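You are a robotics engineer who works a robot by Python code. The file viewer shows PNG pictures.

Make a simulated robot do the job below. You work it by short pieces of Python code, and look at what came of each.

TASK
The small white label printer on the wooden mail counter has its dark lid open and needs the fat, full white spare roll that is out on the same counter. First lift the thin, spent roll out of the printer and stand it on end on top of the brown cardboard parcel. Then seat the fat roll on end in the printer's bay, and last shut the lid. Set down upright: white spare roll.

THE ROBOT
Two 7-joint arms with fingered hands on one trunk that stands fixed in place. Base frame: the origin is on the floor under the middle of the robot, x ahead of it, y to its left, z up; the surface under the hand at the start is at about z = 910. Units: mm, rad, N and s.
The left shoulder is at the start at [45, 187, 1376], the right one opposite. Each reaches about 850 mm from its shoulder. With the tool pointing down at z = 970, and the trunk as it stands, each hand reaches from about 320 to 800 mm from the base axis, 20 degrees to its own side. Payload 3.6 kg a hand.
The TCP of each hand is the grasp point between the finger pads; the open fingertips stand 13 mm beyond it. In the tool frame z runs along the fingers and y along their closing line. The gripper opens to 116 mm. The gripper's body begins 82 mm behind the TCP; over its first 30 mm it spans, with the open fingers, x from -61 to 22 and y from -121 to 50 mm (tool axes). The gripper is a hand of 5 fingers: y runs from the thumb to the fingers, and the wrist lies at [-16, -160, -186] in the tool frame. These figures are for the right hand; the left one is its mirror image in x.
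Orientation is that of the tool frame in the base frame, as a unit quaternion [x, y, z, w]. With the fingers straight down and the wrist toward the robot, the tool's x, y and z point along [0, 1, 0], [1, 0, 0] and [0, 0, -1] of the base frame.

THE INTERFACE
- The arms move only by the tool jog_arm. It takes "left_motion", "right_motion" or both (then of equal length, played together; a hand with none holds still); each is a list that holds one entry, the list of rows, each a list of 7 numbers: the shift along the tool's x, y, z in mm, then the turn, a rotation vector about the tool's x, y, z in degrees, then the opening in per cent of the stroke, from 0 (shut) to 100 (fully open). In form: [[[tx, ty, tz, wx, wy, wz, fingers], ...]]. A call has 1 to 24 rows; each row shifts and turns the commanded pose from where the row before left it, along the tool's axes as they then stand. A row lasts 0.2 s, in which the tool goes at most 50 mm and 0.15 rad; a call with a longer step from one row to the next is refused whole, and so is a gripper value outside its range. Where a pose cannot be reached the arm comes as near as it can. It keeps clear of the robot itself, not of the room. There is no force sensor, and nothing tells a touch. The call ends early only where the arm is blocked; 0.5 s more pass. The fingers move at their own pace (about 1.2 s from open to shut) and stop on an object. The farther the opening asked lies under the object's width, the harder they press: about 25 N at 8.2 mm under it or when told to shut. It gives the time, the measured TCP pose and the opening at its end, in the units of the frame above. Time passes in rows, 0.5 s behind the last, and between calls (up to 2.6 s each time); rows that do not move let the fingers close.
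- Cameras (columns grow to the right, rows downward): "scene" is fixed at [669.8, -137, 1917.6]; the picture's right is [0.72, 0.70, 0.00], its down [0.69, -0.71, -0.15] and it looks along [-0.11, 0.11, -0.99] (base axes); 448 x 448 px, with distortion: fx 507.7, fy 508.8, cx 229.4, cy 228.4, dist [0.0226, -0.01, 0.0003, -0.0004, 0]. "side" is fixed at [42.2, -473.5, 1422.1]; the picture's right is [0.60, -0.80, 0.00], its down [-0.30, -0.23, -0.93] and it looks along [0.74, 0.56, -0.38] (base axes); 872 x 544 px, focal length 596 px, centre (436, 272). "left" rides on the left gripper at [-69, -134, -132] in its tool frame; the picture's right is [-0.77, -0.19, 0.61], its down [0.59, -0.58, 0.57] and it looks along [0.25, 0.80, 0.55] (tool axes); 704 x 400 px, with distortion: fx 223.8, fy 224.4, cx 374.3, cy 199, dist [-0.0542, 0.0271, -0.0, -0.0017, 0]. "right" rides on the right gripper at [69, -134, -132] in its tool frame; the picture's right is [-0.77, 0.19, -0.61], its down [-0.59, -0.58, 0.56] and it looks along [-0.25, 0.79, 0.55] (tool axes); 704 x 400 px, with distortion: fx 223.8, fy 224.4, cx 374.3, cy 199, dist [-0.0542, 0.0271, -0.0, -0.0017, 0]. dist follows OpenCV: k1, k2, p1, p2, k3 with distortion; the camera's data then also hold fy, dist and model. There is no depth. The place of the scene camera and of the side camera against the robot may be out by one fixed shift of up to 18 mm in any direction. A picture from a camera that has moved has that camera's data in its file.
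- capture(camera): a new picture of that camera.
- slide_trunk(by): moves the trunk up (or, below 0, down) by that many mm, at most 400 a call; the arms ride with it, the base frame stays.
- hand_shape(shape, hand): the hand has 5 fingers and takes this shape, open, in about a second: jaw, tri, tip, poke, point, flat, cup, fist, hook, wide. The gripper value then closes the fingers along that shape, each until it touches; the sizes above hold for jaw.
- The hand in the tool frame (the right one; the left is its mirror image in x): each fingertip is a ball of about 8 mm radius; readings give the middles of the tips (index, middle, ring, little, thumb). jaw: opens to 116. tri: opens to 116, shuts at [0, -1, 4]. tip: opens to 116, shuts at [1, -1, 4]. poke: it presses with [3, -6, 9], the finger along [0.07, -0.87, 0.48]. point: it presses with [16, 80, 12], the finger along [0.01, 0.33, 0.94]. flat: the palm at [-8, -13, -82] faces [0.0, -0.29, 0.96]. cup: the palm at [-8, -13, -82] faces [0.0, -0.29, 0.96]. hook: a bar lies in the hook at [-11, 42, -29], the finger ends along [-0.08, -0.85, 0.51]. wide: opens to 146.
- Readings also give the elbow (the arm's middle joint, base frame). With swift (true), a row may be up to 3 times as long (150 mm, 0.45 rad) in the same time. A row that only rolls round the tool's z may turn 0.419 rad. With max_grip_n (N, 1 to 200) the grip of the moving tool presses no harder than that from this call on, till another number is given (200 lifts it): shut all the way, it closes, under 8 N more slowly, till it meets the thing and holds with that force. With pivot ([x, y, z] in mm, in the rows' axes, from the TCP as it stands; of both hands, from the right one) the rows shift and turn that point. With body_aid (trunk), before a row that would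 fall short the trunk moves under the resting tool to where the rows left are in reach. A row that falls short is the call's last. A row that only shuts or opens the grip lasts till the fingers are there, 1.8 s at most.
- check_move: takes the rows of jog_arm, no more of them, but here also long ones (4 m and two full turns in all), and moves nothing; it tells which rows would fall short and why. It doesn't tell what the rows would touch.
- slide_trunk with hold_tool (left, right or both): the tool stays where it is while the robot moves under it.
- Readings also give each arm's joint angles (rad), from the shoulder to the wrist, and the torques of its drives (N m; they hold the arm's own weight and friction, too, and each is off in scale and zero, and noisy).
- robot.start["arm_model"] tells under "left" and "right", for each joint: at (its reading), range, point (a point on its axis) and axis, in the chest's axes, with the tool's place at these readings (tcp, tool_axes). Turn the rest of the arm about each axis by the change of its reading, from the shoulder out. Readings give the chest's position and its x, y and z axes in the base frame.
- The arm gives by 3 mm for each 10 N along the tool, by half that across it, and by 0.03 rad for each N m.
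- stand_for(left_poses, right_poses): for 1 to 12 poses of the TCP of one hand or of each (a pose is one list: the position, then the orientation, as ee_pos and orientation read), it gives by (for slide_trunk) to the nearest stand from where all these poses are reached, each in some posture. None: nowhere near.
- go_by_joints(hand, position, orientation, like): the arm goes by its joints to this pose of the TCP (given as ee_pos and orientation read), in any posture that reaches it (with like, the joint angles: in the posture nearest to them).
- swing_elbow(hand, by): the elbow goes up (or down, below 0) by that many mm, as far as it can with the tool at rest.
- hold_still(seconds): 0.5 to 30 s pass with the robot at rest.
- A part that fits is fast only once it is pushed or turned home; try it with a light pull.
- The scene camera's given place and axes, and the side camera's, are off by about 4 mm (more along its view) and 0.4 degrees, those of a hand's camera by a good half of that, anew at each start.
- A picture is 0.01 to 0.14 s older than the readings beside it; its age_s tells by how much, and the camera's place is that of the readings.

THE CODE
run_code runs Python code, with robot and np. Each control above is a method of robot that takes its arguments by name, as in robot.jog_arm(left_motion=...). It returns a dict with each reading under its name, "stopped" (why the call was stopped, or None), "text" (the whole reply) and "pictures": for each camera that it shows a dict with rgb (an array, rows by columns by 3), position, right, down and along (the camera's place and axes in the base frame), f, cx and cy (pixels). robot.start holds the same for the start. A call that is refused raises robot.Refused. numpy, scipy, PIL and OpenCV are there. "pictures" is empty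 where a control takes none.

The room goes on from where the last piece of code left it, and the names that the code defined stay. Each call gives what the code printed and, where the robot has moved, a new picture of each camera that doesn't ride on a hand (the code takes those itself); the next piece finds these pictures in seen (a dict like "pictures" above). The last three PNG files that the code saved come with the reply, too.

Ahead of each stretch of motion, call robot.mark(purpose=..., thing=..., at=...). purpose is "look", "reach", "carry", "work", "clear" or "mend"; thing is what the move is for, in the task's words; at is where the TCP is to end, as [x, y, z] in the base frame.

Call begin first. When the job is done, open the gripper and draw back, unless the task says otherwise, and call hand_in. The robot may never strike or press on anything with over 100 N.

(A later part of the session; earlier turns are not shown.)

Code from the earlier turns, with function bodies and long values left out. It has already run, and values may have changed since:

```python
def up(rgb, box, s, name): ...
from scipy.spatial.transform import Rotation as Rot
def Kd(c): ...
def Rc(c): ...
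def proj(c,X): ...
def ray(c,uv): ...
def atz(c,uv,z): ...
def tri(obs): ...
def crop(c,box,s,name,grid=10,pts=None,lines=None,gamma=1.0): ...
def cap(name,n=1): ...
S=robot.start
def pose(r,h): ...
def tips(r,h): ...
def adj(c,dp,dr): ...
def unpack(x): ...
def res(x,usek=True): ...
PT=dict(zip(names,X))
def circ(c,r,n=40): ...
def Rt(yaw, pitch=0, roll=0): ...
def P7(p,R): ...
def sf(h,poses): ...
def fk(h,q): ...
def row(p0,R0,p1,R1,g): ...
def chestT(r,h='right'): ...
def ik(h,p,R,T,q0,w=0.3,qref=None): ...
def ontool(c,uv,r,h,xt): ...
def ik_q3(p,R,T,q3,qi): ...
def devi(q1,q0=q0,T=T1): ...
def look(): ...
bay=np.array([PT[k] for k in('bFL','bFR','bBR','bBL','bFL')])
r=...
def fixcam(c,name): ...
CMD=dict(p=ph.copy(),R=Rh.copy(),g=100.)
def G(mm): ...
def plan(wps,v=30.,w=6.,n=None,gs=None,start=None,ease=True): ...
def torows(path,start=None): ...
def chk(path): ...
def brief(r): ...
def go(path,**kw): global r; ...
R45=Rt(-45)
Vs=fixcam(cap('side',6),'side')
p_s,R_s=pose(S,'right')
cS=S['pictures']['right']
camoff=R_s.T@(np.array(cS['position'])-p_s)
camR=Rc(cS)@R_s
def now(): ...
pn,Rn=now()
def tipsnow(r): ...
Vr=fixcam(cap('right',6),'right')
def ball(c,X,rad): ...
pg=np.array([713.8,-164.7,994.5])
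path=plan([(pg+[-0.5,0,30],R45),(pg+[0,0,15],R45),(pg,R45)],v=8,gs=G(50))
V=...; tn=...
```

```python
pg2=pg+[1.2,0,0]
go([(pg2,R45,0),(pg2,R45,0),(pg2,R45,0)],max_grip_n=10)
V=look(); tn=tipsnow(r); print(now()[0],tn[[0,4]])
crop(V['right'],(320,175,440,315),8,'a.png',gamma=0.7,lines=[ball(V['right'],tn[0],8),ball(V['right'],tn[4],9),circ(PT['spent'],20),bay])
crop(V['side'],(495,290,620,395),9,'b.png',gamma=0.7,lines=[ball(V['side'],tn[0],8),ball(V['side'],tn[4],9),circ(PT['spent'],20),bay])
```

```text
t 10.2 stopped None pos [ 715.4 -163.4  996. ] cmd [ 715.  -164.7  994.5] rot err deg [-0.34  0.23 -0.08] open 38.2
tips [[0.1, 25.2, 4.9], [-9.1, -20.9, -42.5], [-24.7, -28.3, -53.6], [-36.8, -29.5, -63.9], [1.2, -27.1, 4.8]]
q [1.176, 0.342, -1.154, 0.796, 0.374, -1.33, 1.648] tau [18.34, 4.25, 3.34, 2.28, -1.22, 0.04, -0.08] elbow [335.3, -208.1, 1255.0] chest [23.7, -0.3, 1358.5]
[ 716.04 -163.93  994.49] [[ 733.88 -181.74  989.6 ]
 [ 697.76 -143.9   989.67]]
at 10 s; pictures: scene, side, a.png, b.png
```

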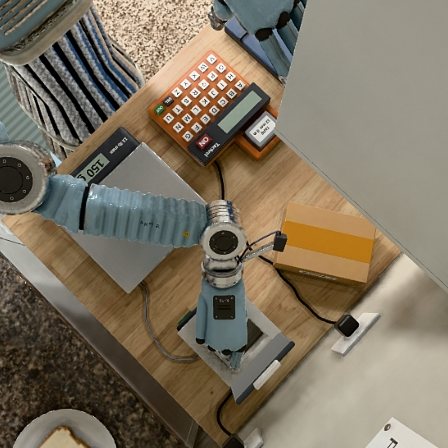

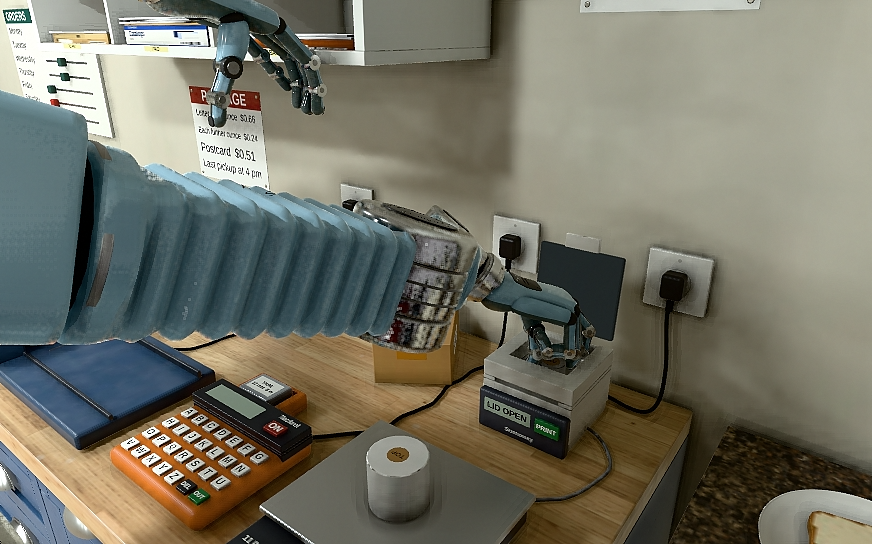

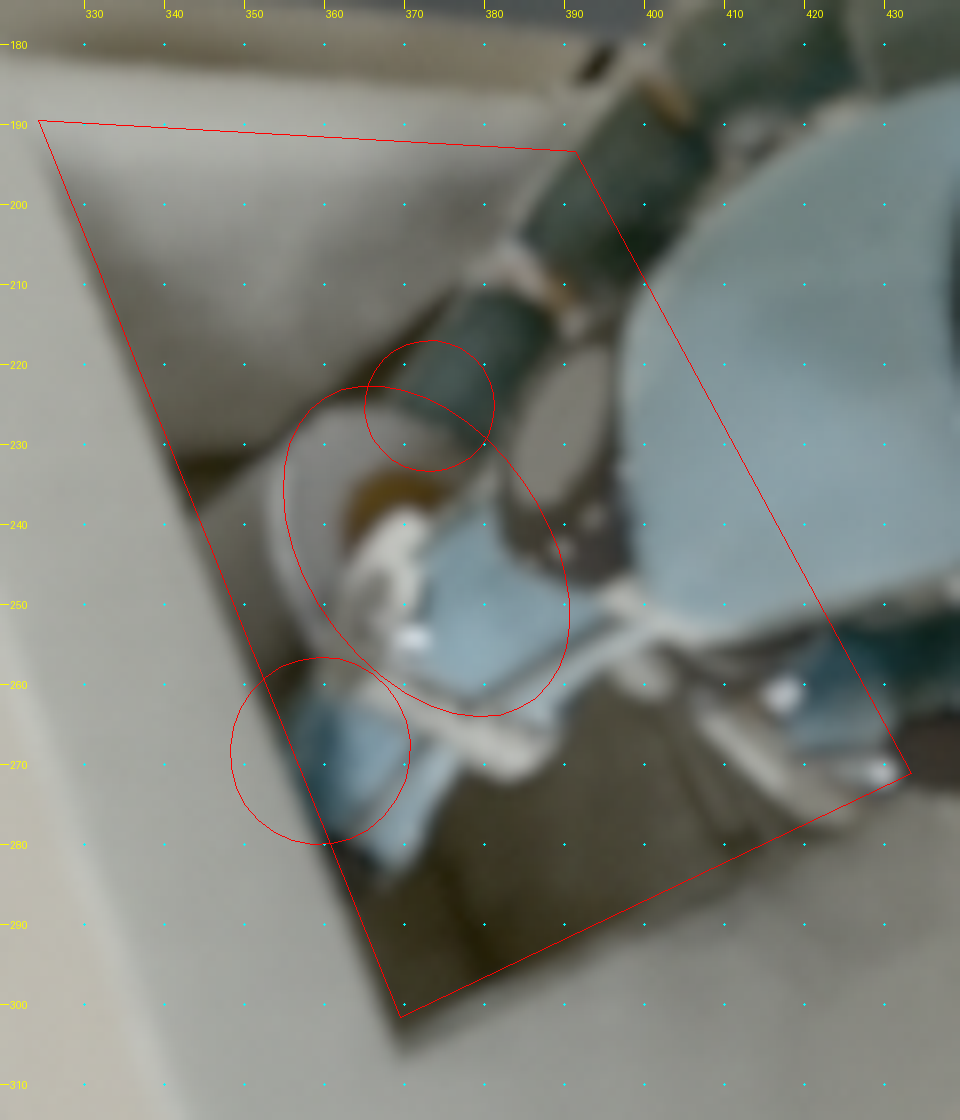

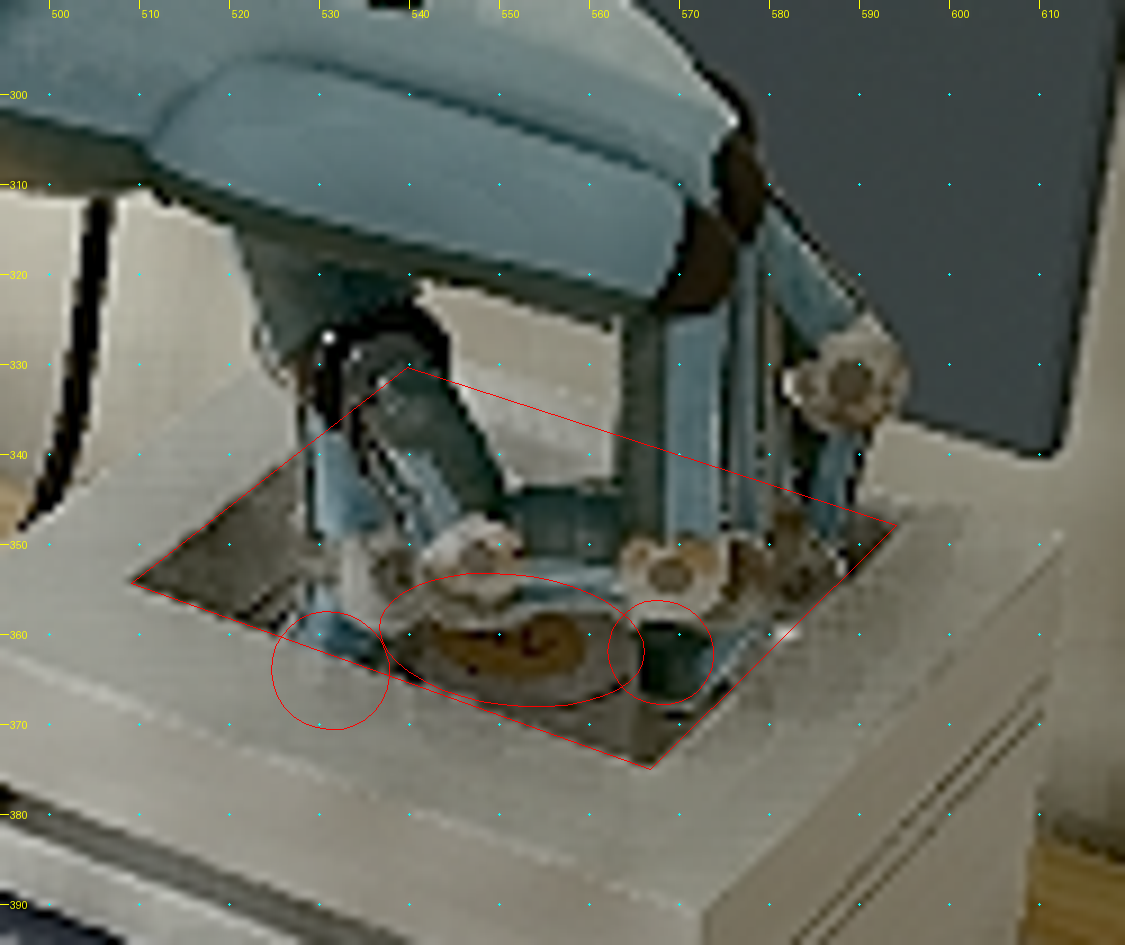

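```python
robot.mark(purpose='carry',thing='thin spent roll',at=[712,70,1043])
path=plan([(pg2+[0,0,60],R45),(pg2+[-4,3,98],R45)],v=16,gs=0)
if chk(path):
    go(path)
    V=look(); tn=tipsnow(r); pn,Rn=now(); print(pn,tn[[0,4]])
    c=pn+Rn@[0.5,-1,-0.8]
    crop(V['right'],(290,175,440,345),6,'a.png',gamma=0.7,lines=[circ(c,20),circ(c-[0,0,61],20),bay])
    crop(V['side'],(495,260,620,395),8,'b.png',gamma=0.7,lines=[circ(c,20),circ(c-[0,0,61],20),bay])
```

```text
9 rows, max step 14.3 0.0 every row is in reach
t 12.6 stopped None pos [ 709.8 -160.5 1094.2] cmd [ 711.  -161.7 1092.5] rot err deg [-0.3   0.12 -0.08] open 35.9
tips [[0.1, 25.2, 4.9], [-10.7, -22.9, -43.4], [-25.9, -24.3, -65.3], [-37.7, -27.1, -71.9], [0.9, -27.1, 4.5]]
q [1.278, 0.489, -1.112, 1.072, 0.471, -1.552, 1.599] tau [18.48, 4.98, 4.79, 1.88, -1.33, 0.11, -0.08] elbow [345.8, -241.9, 1302.6] chest [23.2, 0.7, 1358.6]
[ 710.31 -160.49 1092.24] [[ 728.17 -178.28 1087.37]
 [ 691.79 -140.7  1087.71]]
at 13 s; pictures: scene, side, a.png, b.png
```

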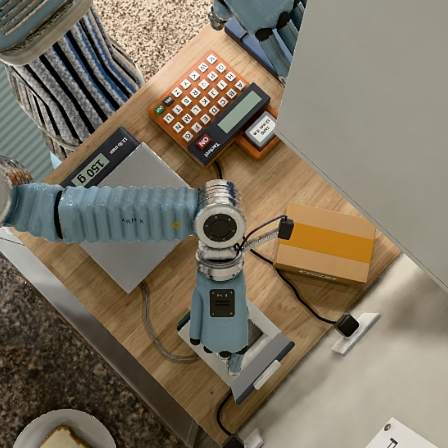

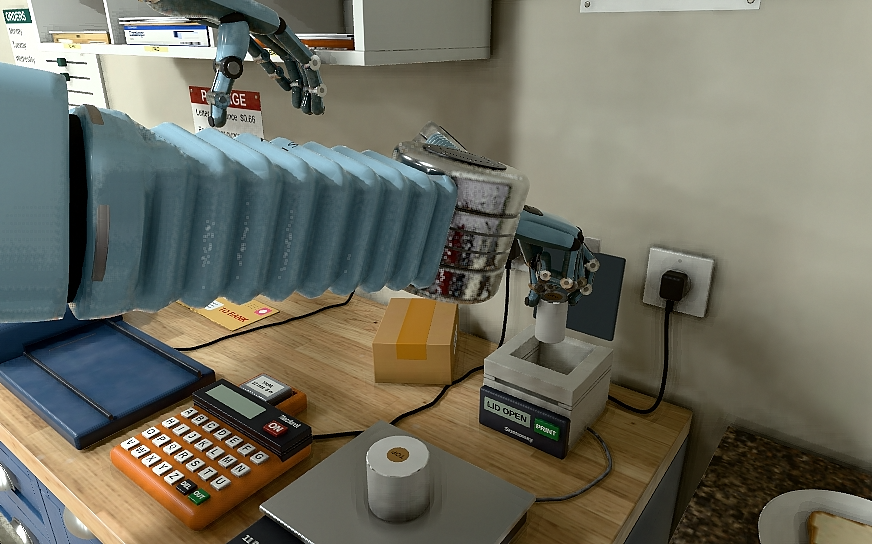

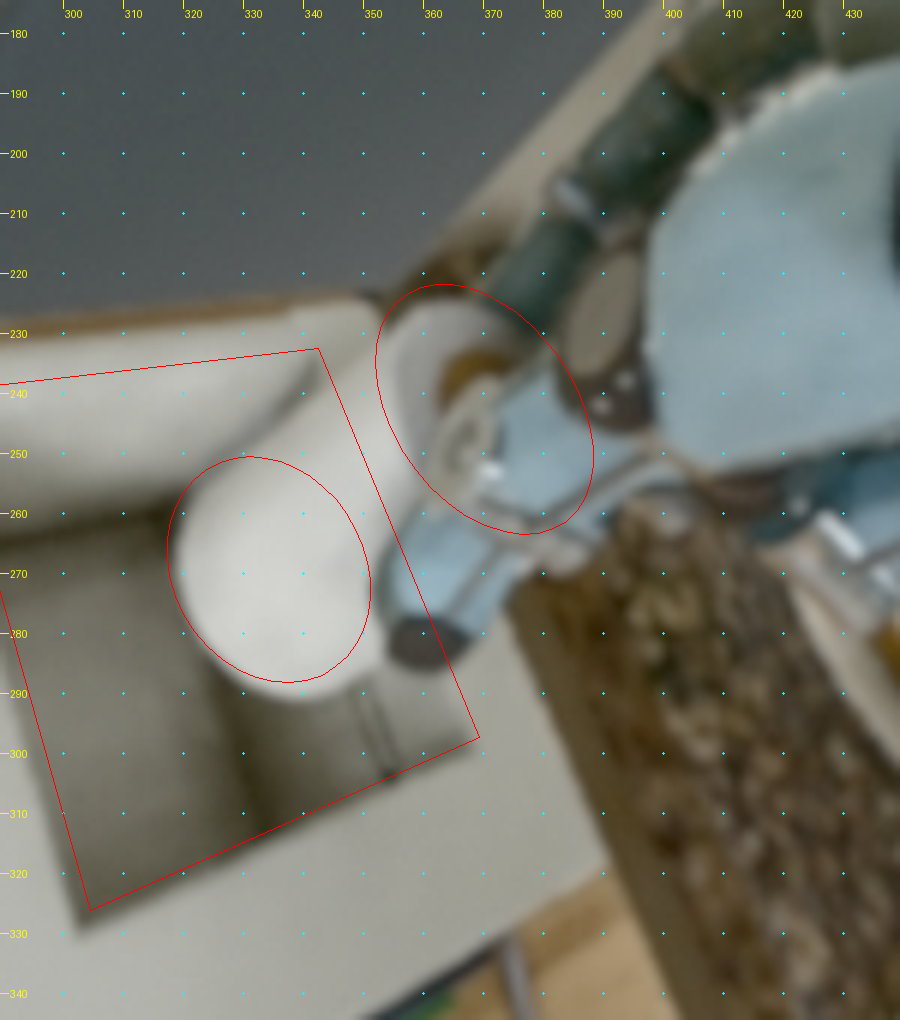

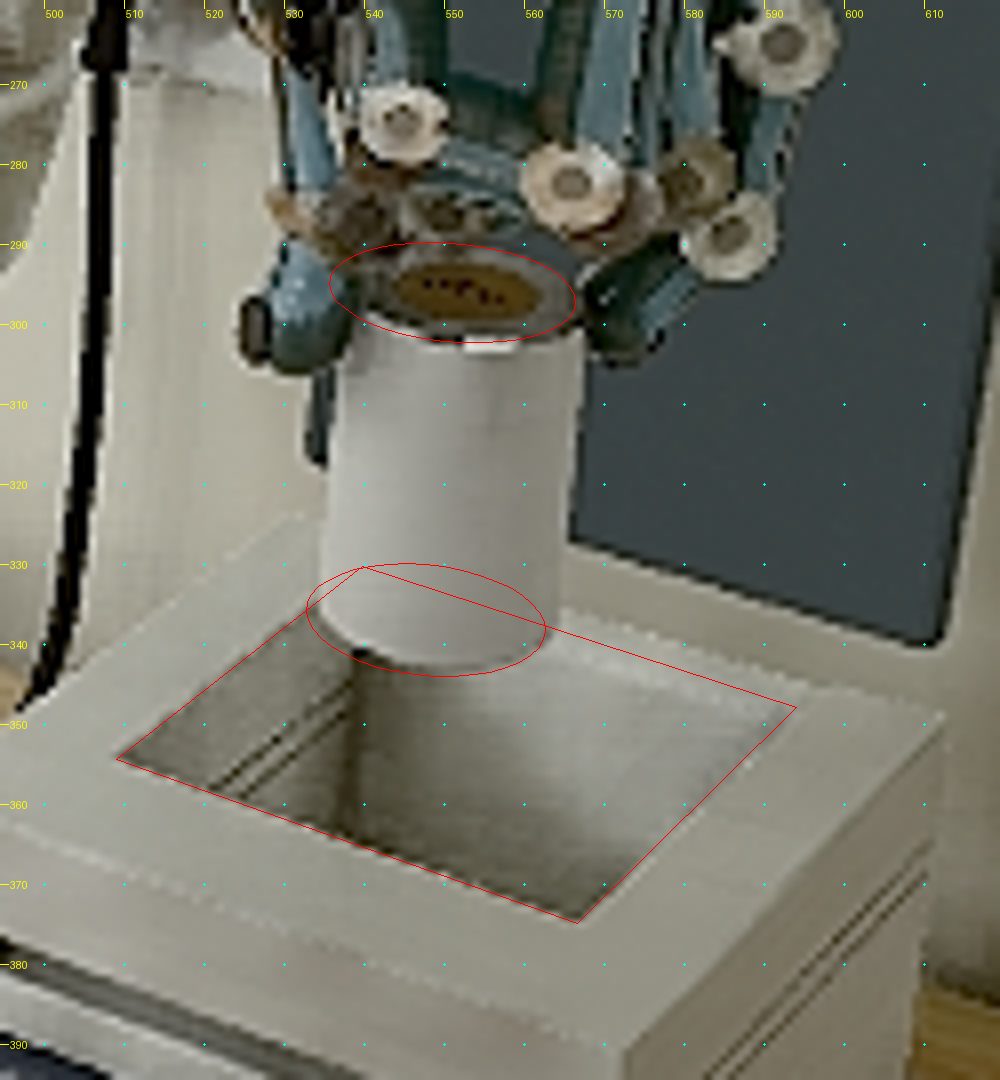

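```python
R15=Rt(15)
path=plan([((700,-80,1092),Rt(-25)),((708,30,1082),Rt(5)),((714,70,1060),R15)],v=32,w=7,gs=0)
if chk(path):
    go(path)
    V=look(); pn,Rn=now(); print(pn)
    c=pn+Rn@[0,-0.5,-0.8]
    par=np.array([PT[k] for k in('pFL','pFR','pBR','pBL','pFL')])
    crop(V['right'],(220,130,480,400),4,'a.png',gamma=0.8,lines=[circ(c,20),circ(c-[0,0,60],20),par])
    crop(V['side'],(350,240,490,400),7,'b.png',gamma=0.7,lines=[circ(c,20),circ(c-[0,0,60],20),par])
    crop(V['left'],(380,150,580,320),6,'c.png',gamma=0.7,lines=[circ(c,20),circ(c-[0,0,60],20),par])
```

```text
13 rows, max step 22.3 6.1 every row is in reach
t 16.1 stopped None pos [ 713.9   71.9 1059.3] cmd [ 714.   70. 1060.] rot err deg [0.14 0.18 0.11] open 36.1
tips [[0.1, 25.2, 4.9], [-10.7, -22.9, -43.4], [-25.9, -24.3, -65.3], [-37.7, -27.1, -71.9], [0.9, -27.1, 4.5]]
q [1.283, 0.325, -1.176, 1.007, 0.656, -0.846, 0.906] tau [18.58, 4.23, 5.76, 2.69, -0.79, 0.9, -0.04] elbow [347.7, -193.3, 1284.3] chest [23.5, 1.2, 1359.0]
[ 715.97   71.85 1058.22]
at 16 s; pictures: scene, side, a.png, b.png, c.png
```

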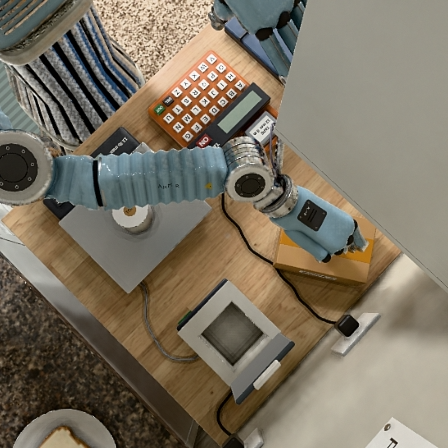

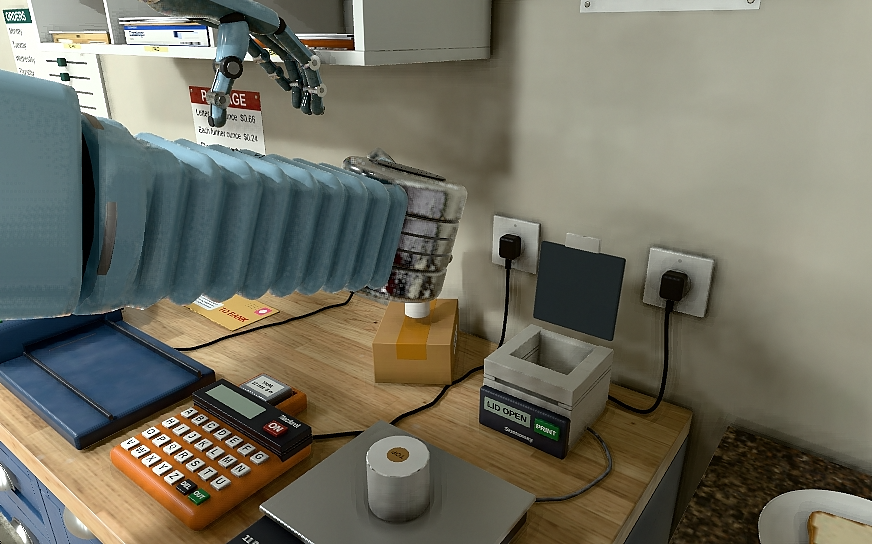

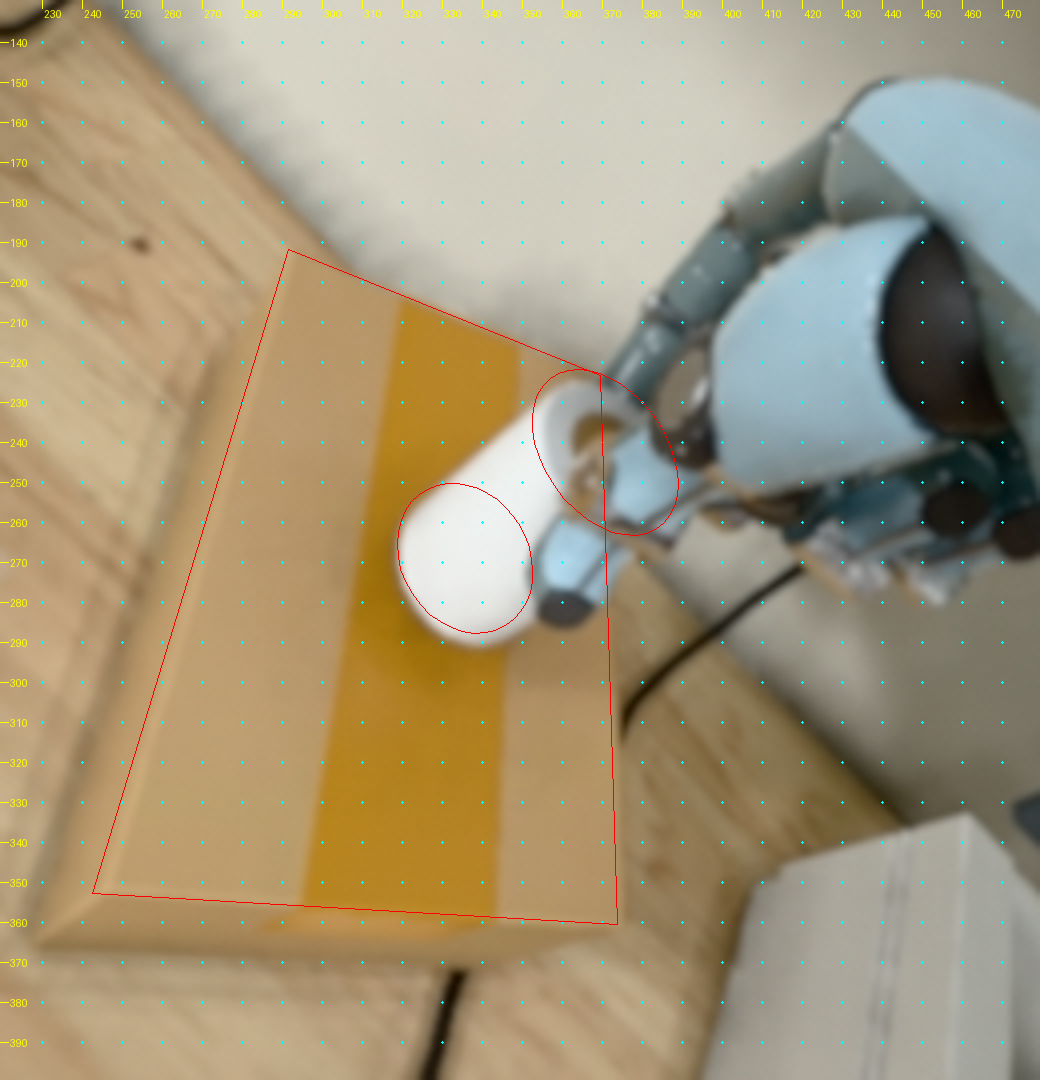

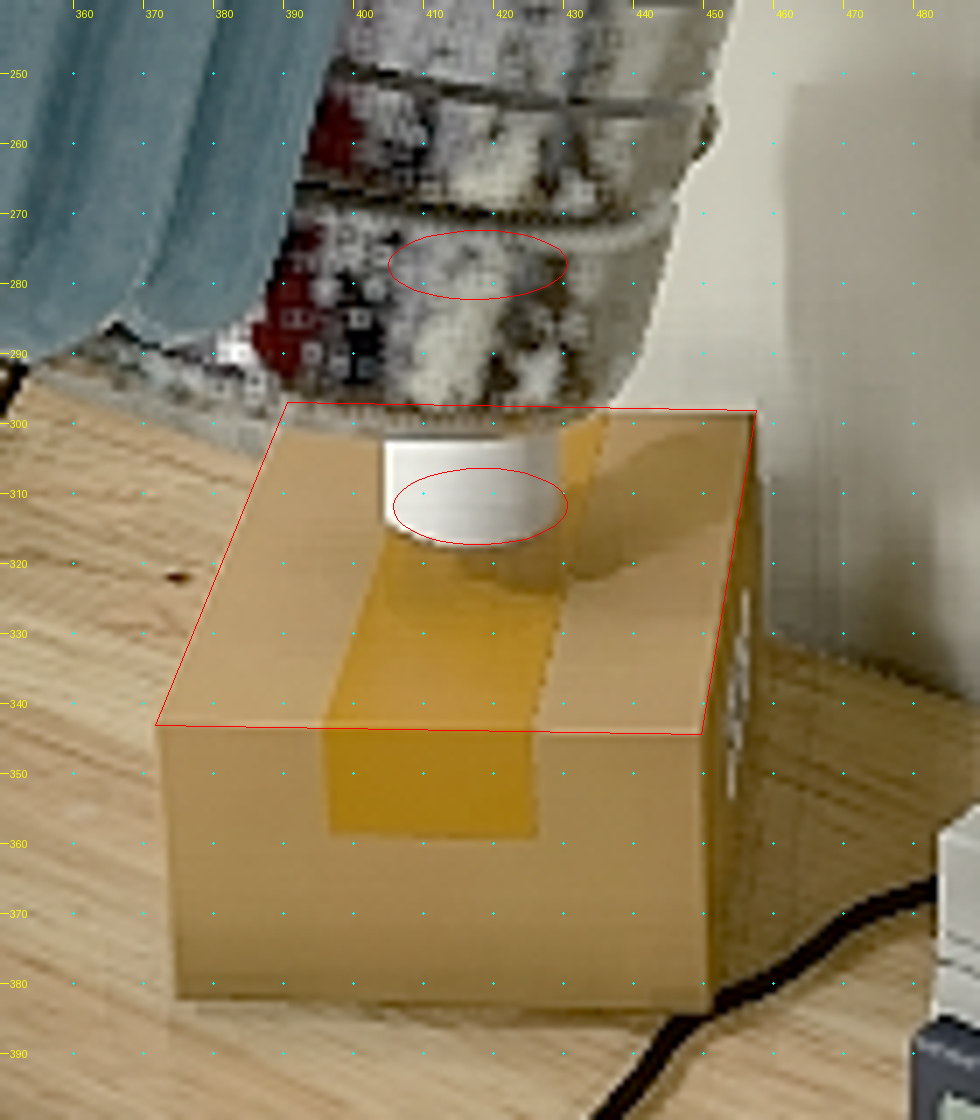

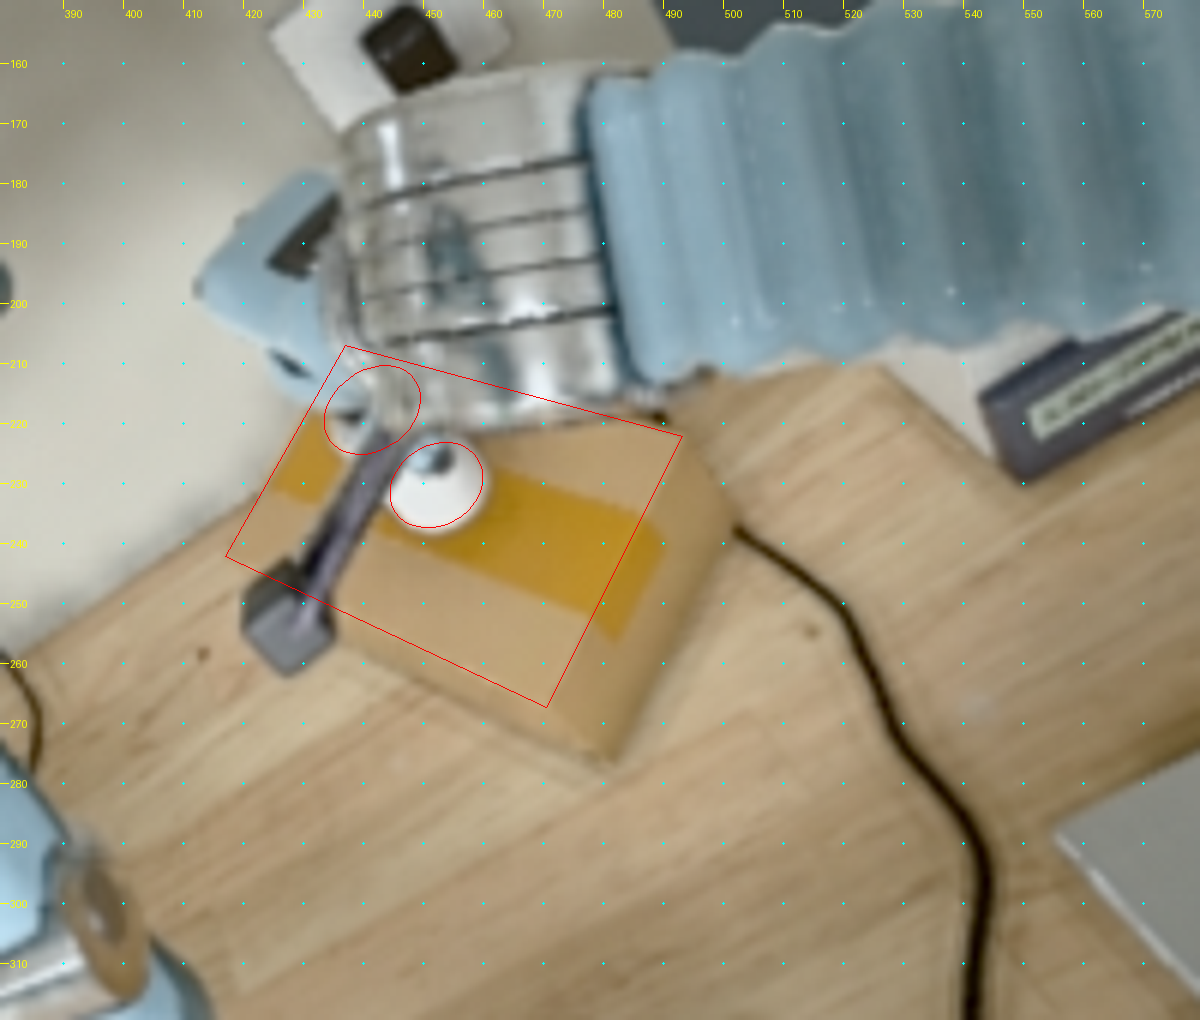

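```python
pp=np.array([714,70,1041.5])
path=plan([(pp,R15)],v=6,gs=0)
go(path)
V=look(); pn,Rn=now(); print(pn)
c=pn+Rn@[0,-0.5,-0.8]
crop(V['right'],(280,190,420,320),7,'a.png',gamma=1,lines=[circ(c,20),circ(c-[0,0,60],20)])
crop(V['side'],(380,285,470,355),11,'b.png',gamma=0.8,lines=[circ(c,20),circ(c-[0,0,60],20)])
crop(V['scene'],(185,285,285,385),9,'c.png',gamma=0.8,lines=[bay,bay-[0,0,74.5]])
```

```text
t 17.7 stopped None pos [ 713.9   71.6 1041.9] cmd [ 714.    70.  1041.5] rot err deg [0.16 0.02 0.27] open 36.1
tips [[0.1, 25.2, 4.9], [-10.7, -22.9, -43.4], [-25.9, -24.3, -65.3], [-37.7, -27.1, -71.9], [0.9, -27.1, 4.5]]
q [1.26, 0.302, -1.182, 0.967, 0.635, -0.812, 0.904] tau [16.66, 3.91, 4.76, 2.34, -0.63, 0.57, -0.08] elbow [341.3, -190.5, 1275.7] chest [23.0, 1.2, 1359.1]
[ 715.02   72.11 1042.94]
at 18 s; pictures: scene, side, a.png, b.png, c.png
```

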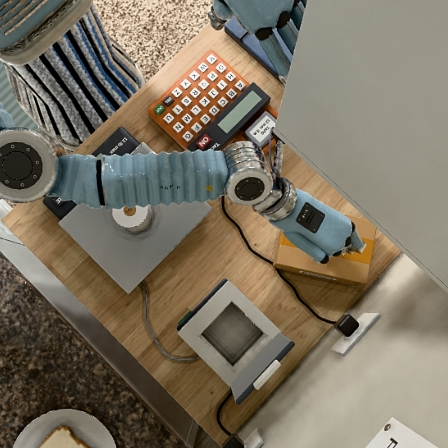

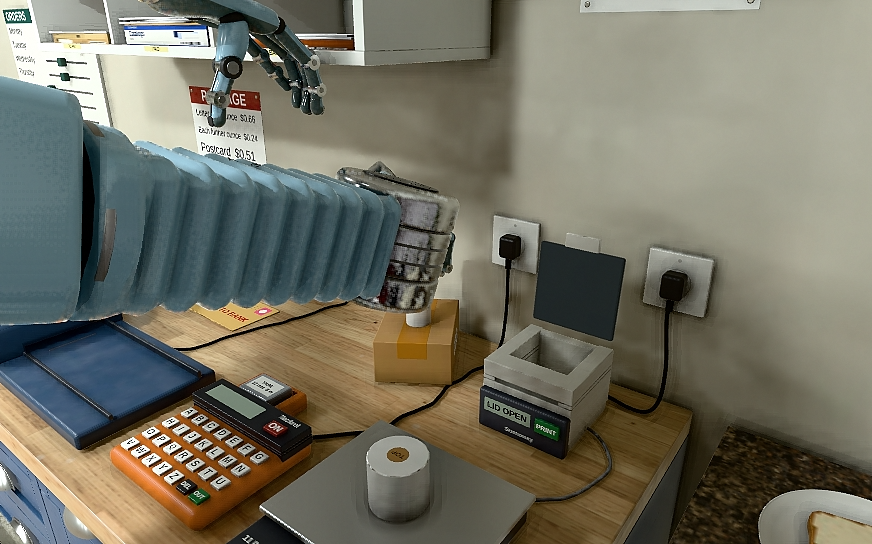

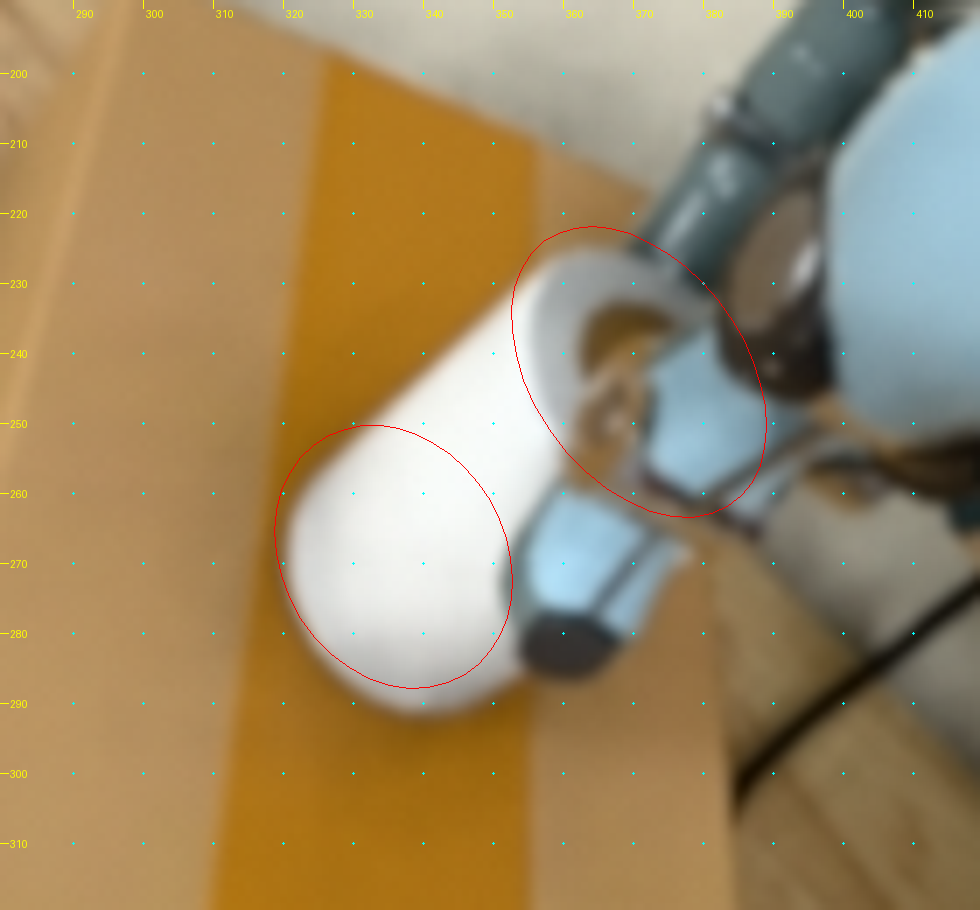

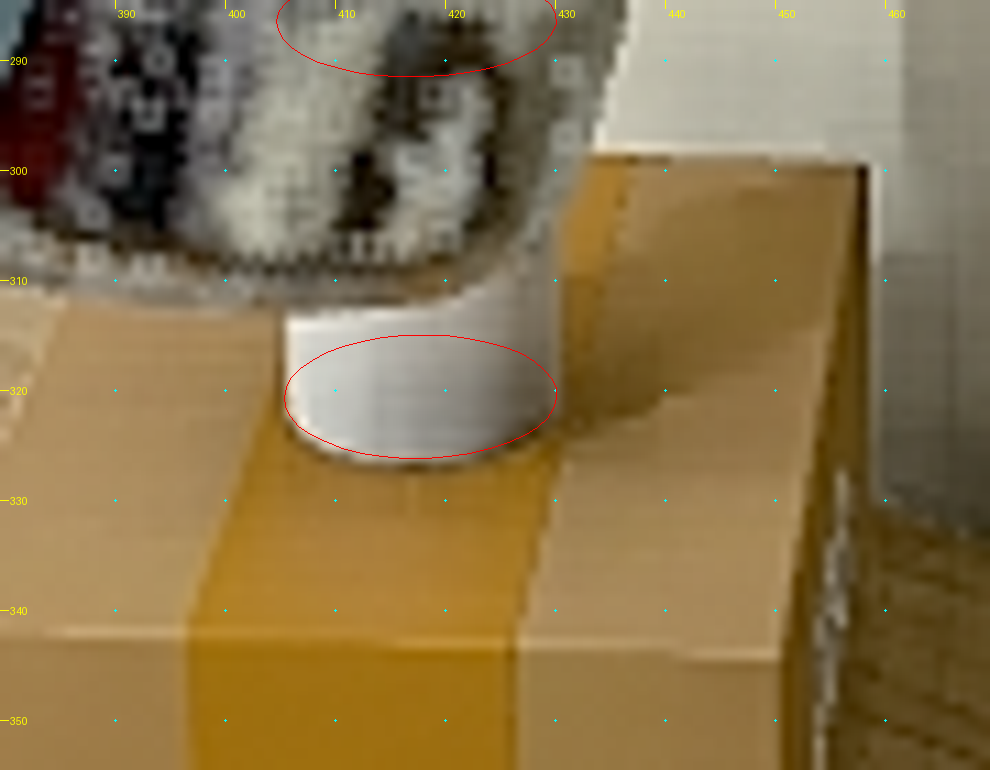

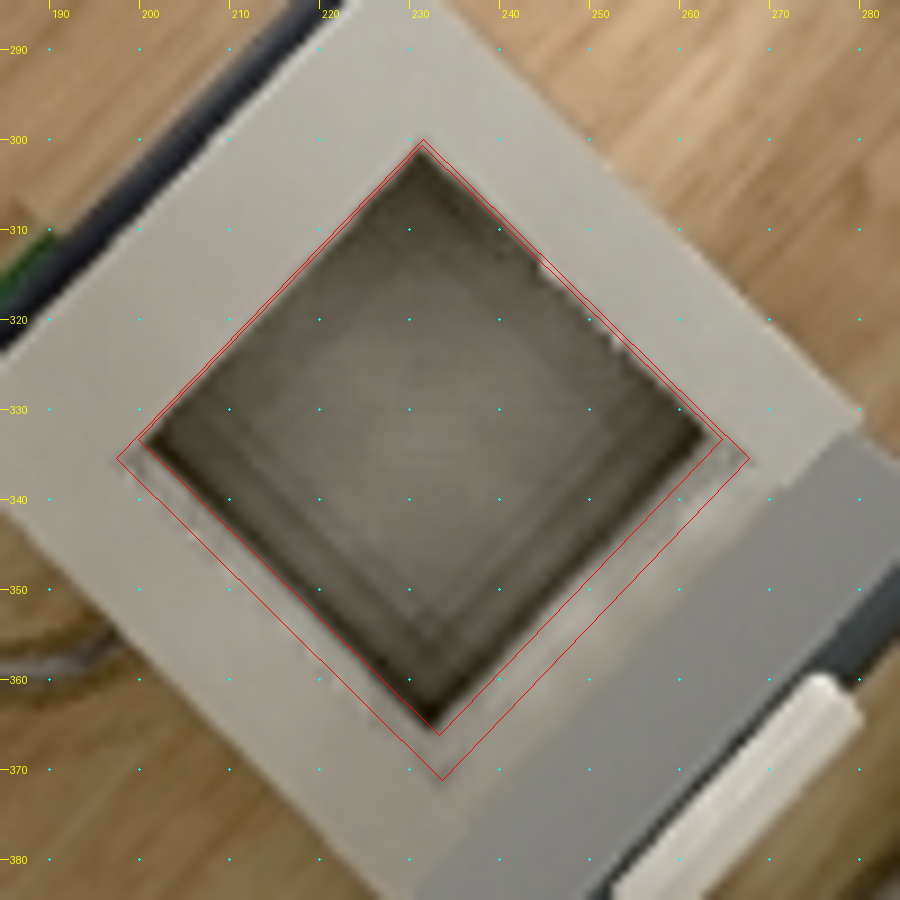

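```python
T2=chestT(r); qn=np.array(r['right_joint angles'])
for yaw in(-45,-30,-20,-10,0):
    for z in(1004,1045):
        print(yaw,z,[ik_q3((424,-136,z),Rt(yaw,-8),T2,q3,np.array([.6,.9,q3,2.3,0,-1.7,1.6]))[0] for q3 in(-1.0,-1.3)])
RB=Rt(-45,-8)
for yaw in(-45,-30,-20,-10,0):
    Rs=Rt(yaw,-8); print(yaw,end=' ')
    chk([((712,68,1075),R15,60),((570,-30,1085),Rt((15+yaw)/2,-4),70),((430,-134,1040),Rs,70),((424,-136,1003),Rs,70),((428,-136,1030),Rs,0),((560,-150,1085),Rt((yaw-45)/2,-8),0),((711,-162,1085),RB,0),((711,-162,989),RB,0),((711,-162,1060),RB,0)])
```

```text
-45 1004 [array([ 0.45,  0.41, -1.  ,  2.11, -0.46, -2.18,  1.57]), array([ 0.76,  0.56, -1.3 ,  2.12, -0.  , -2.28,  2.04])]
-45 1045 [array([ 0.55,  0.44, -1.  ,  2.2 , -0.38, -2.32,  1.55]), array([ 0.88,  0.59, -1.3 ,  2.21,  0.15, -2.36,  2.1 ])]
-30 1004 [array([ 0.37,  0.55, -1.  ,  2.25, -0.44, -1.96,  1.45]), array([ 0.67,  0.69, -1.3 ,  2.26, -0.15, -2.07,  1.83])]
-30 1045 [array([ 0.48,  0.57, -1.  ,  2.34, -0.35, -2.1 ,  1.44]), array([ 0.79,  0.72, -1.3 ,  2.35, -0.01, -2.17,  1.87])]
-20 1004 [array([ 0.34,  0.67, -1.  ,  2.32, -0.38, -1.79,  1.41]), array([ 0.63,  0.8 , -1.3 ,  2.33, -0.2 , -1.89,  1.74])]
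-20 1045 [array([ 0.45,  0.7 , -1.  ,  2.42, -0.28, -1.93,  1.41]), array([ 0.75,  0.83, -1.3 ,  2.43, -0.07, -1.99,  1.76])]
-10 1004 [array([ 0.32,  0.8 , -1.  ,  2.37, -0.31, -1.6 ,  1.38]), array([ 0.6 ,  0.92, -1.3 ,  2.38, -0.21, -1.68,  1.67])]
-10 1045 [array([ 0.43,  0.84, -1.  ,  2.48, -0.2 , -1.73,  1.39]), array([ 0.72,  0.96, -1.3 ,  2.48, -0.09, -1.77,  1.69])]
0 1004 [array([ 0.32,  0.94, -1.  ,  2.4 , -0.23, -1.38,  1.36]), array([ 0.59,  1.04, -1.3 ,  2.41, -0.22, -1.44,  1.61])]
0 1045 [array([ 0.43,  1.  , -1.  ,  2.5 , -0.12, -1.49,  1.38]), array([ 0.7 ,  1.09, -1.3 ,  2.51, -0.1 , -1.52,  1.62])]
-45 9 rows, max step 180.1 30.3 every row is in reach
-30 9 rows, max step 180.1 22.8 every row is in reach
-20 9 rows, max step 180.1 17.9 every row is in reach
-10 9 rows, max step 180.1 17.5 every row is in reach
0 9 rows, max step 180.1 22.5 every row is in reach
at 18 s; pictures: scene, side
```

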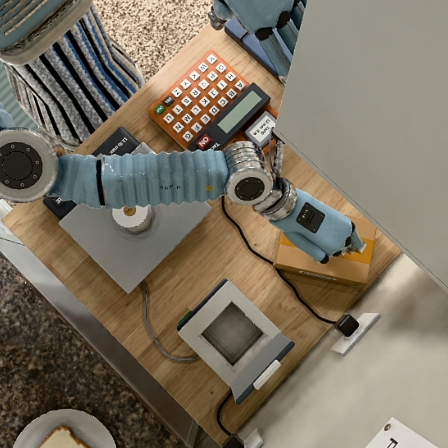

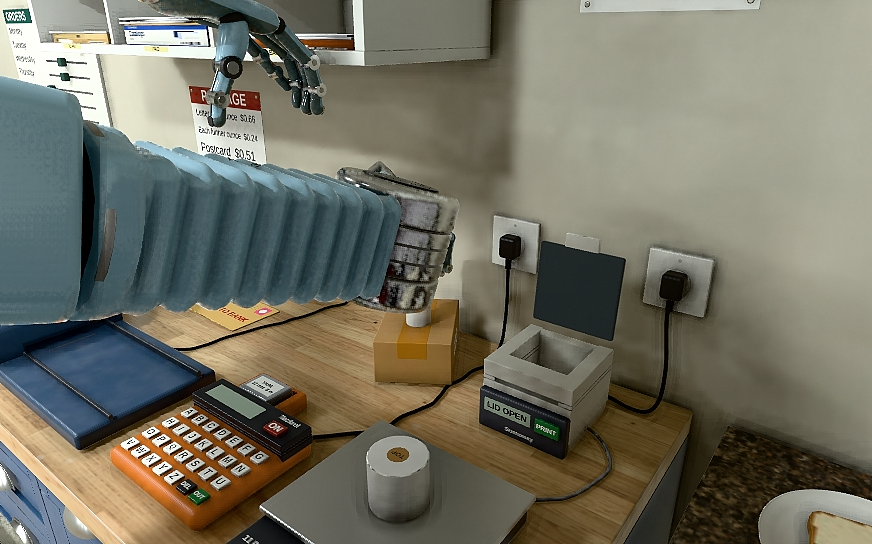

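```python
robot.mark(purpose='clear',thing='thin spent roll',at=[712,68,1076])
path=[(pp,R15,G(58))]+plan([(pp+[-1,-1,35],R15)],v=14,gs=G(66))
go(path)
RS=Rt(-15,-8)
robot.mark(purpose='reach',thing='fat white spare roll',at=[424,-136,1003])
path=plan([((660,40,1086),Rt(10,-2)),((500,-90,1068),Rt(-10,-7)),((425,-136,1036),RS)],v=40,gs=G(86))
if chk(path):
    go(path)
    V=look(); tn=tipsnow(r); pn,Rn=now(); print(pn,tn[[0,4]])
    L=lambda c:[ball(c,tn[0],8),ball(c,tn[4],9),circ(PT['spare'],33),circ(PT['spare'],11.5),circ(PT['spare']-[0,0,61],33)]
    crop(V['right'],(290,180,440,340),6.5,'a.png',gamma=0.9,lines=L(V['right']))
    crop(V['side'],(320,370,480,540),6,'b.png',gamma=0.8,lines=L(V['side']))
    crop(V['scene'],(260,185,400,300),7,'c.png')
```

```text
t 20.2 stopped None pos [ 715.3   68.8 1074.8] cmd [ 713.    69.  1076.5] rot err deg [0.14 0.18 0.11] open 65.8
tips [[0.1, 40.5, 4.6], [-10.1, -20.5, -41.4], [-26.0, -26.5, -51.5], [-37.3, -29.1, -60.4], [0.4, -42.5, 4.9]]
q [1.295, 0.346, -1.152, 1.04, 0.672, -0.881, 0.887] tau [19.04, 3.3, 5.88, 2.31, -0.8, 0.87, -0.05] elbow [347.8, -195.5, 1291.9] chest [23.3, 1.1, 1359.0]
13 rows, max step 37.1 4.0 every row is in reach
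t 23.3 stopped None pos [ 426.1 -136.8 1034.9] cmd [ 425. -136. 1036.] rot err deg [-0.    0.06  0.  ] open 85.6
tips [[-0.1, 50.3, 4.8], [-9.7, -21.0, -42.4], [-26.0, -26.5, -51.5], [-37.3, -29.1, -60.4], [0.3, -51.3, 4.2]]
q [0.757, 0.897, -1.347, 2.436, -0.082, -1.859, 1.765] tau [9.98, 3.61, 4.9, 4.03, -1.28, -0.26, -0.13] elbow [229.0, -393.8, 1215.8] chest [23.0, 0.5, 1358.1]
[ 425.78 -138.35 1036.75] [[ 474.49 -151.59 1038.93]
 [ 377.35 -124.98 1025.51]]
at 23 s; pictures: scene, side, a.png, b.png, c.png
```

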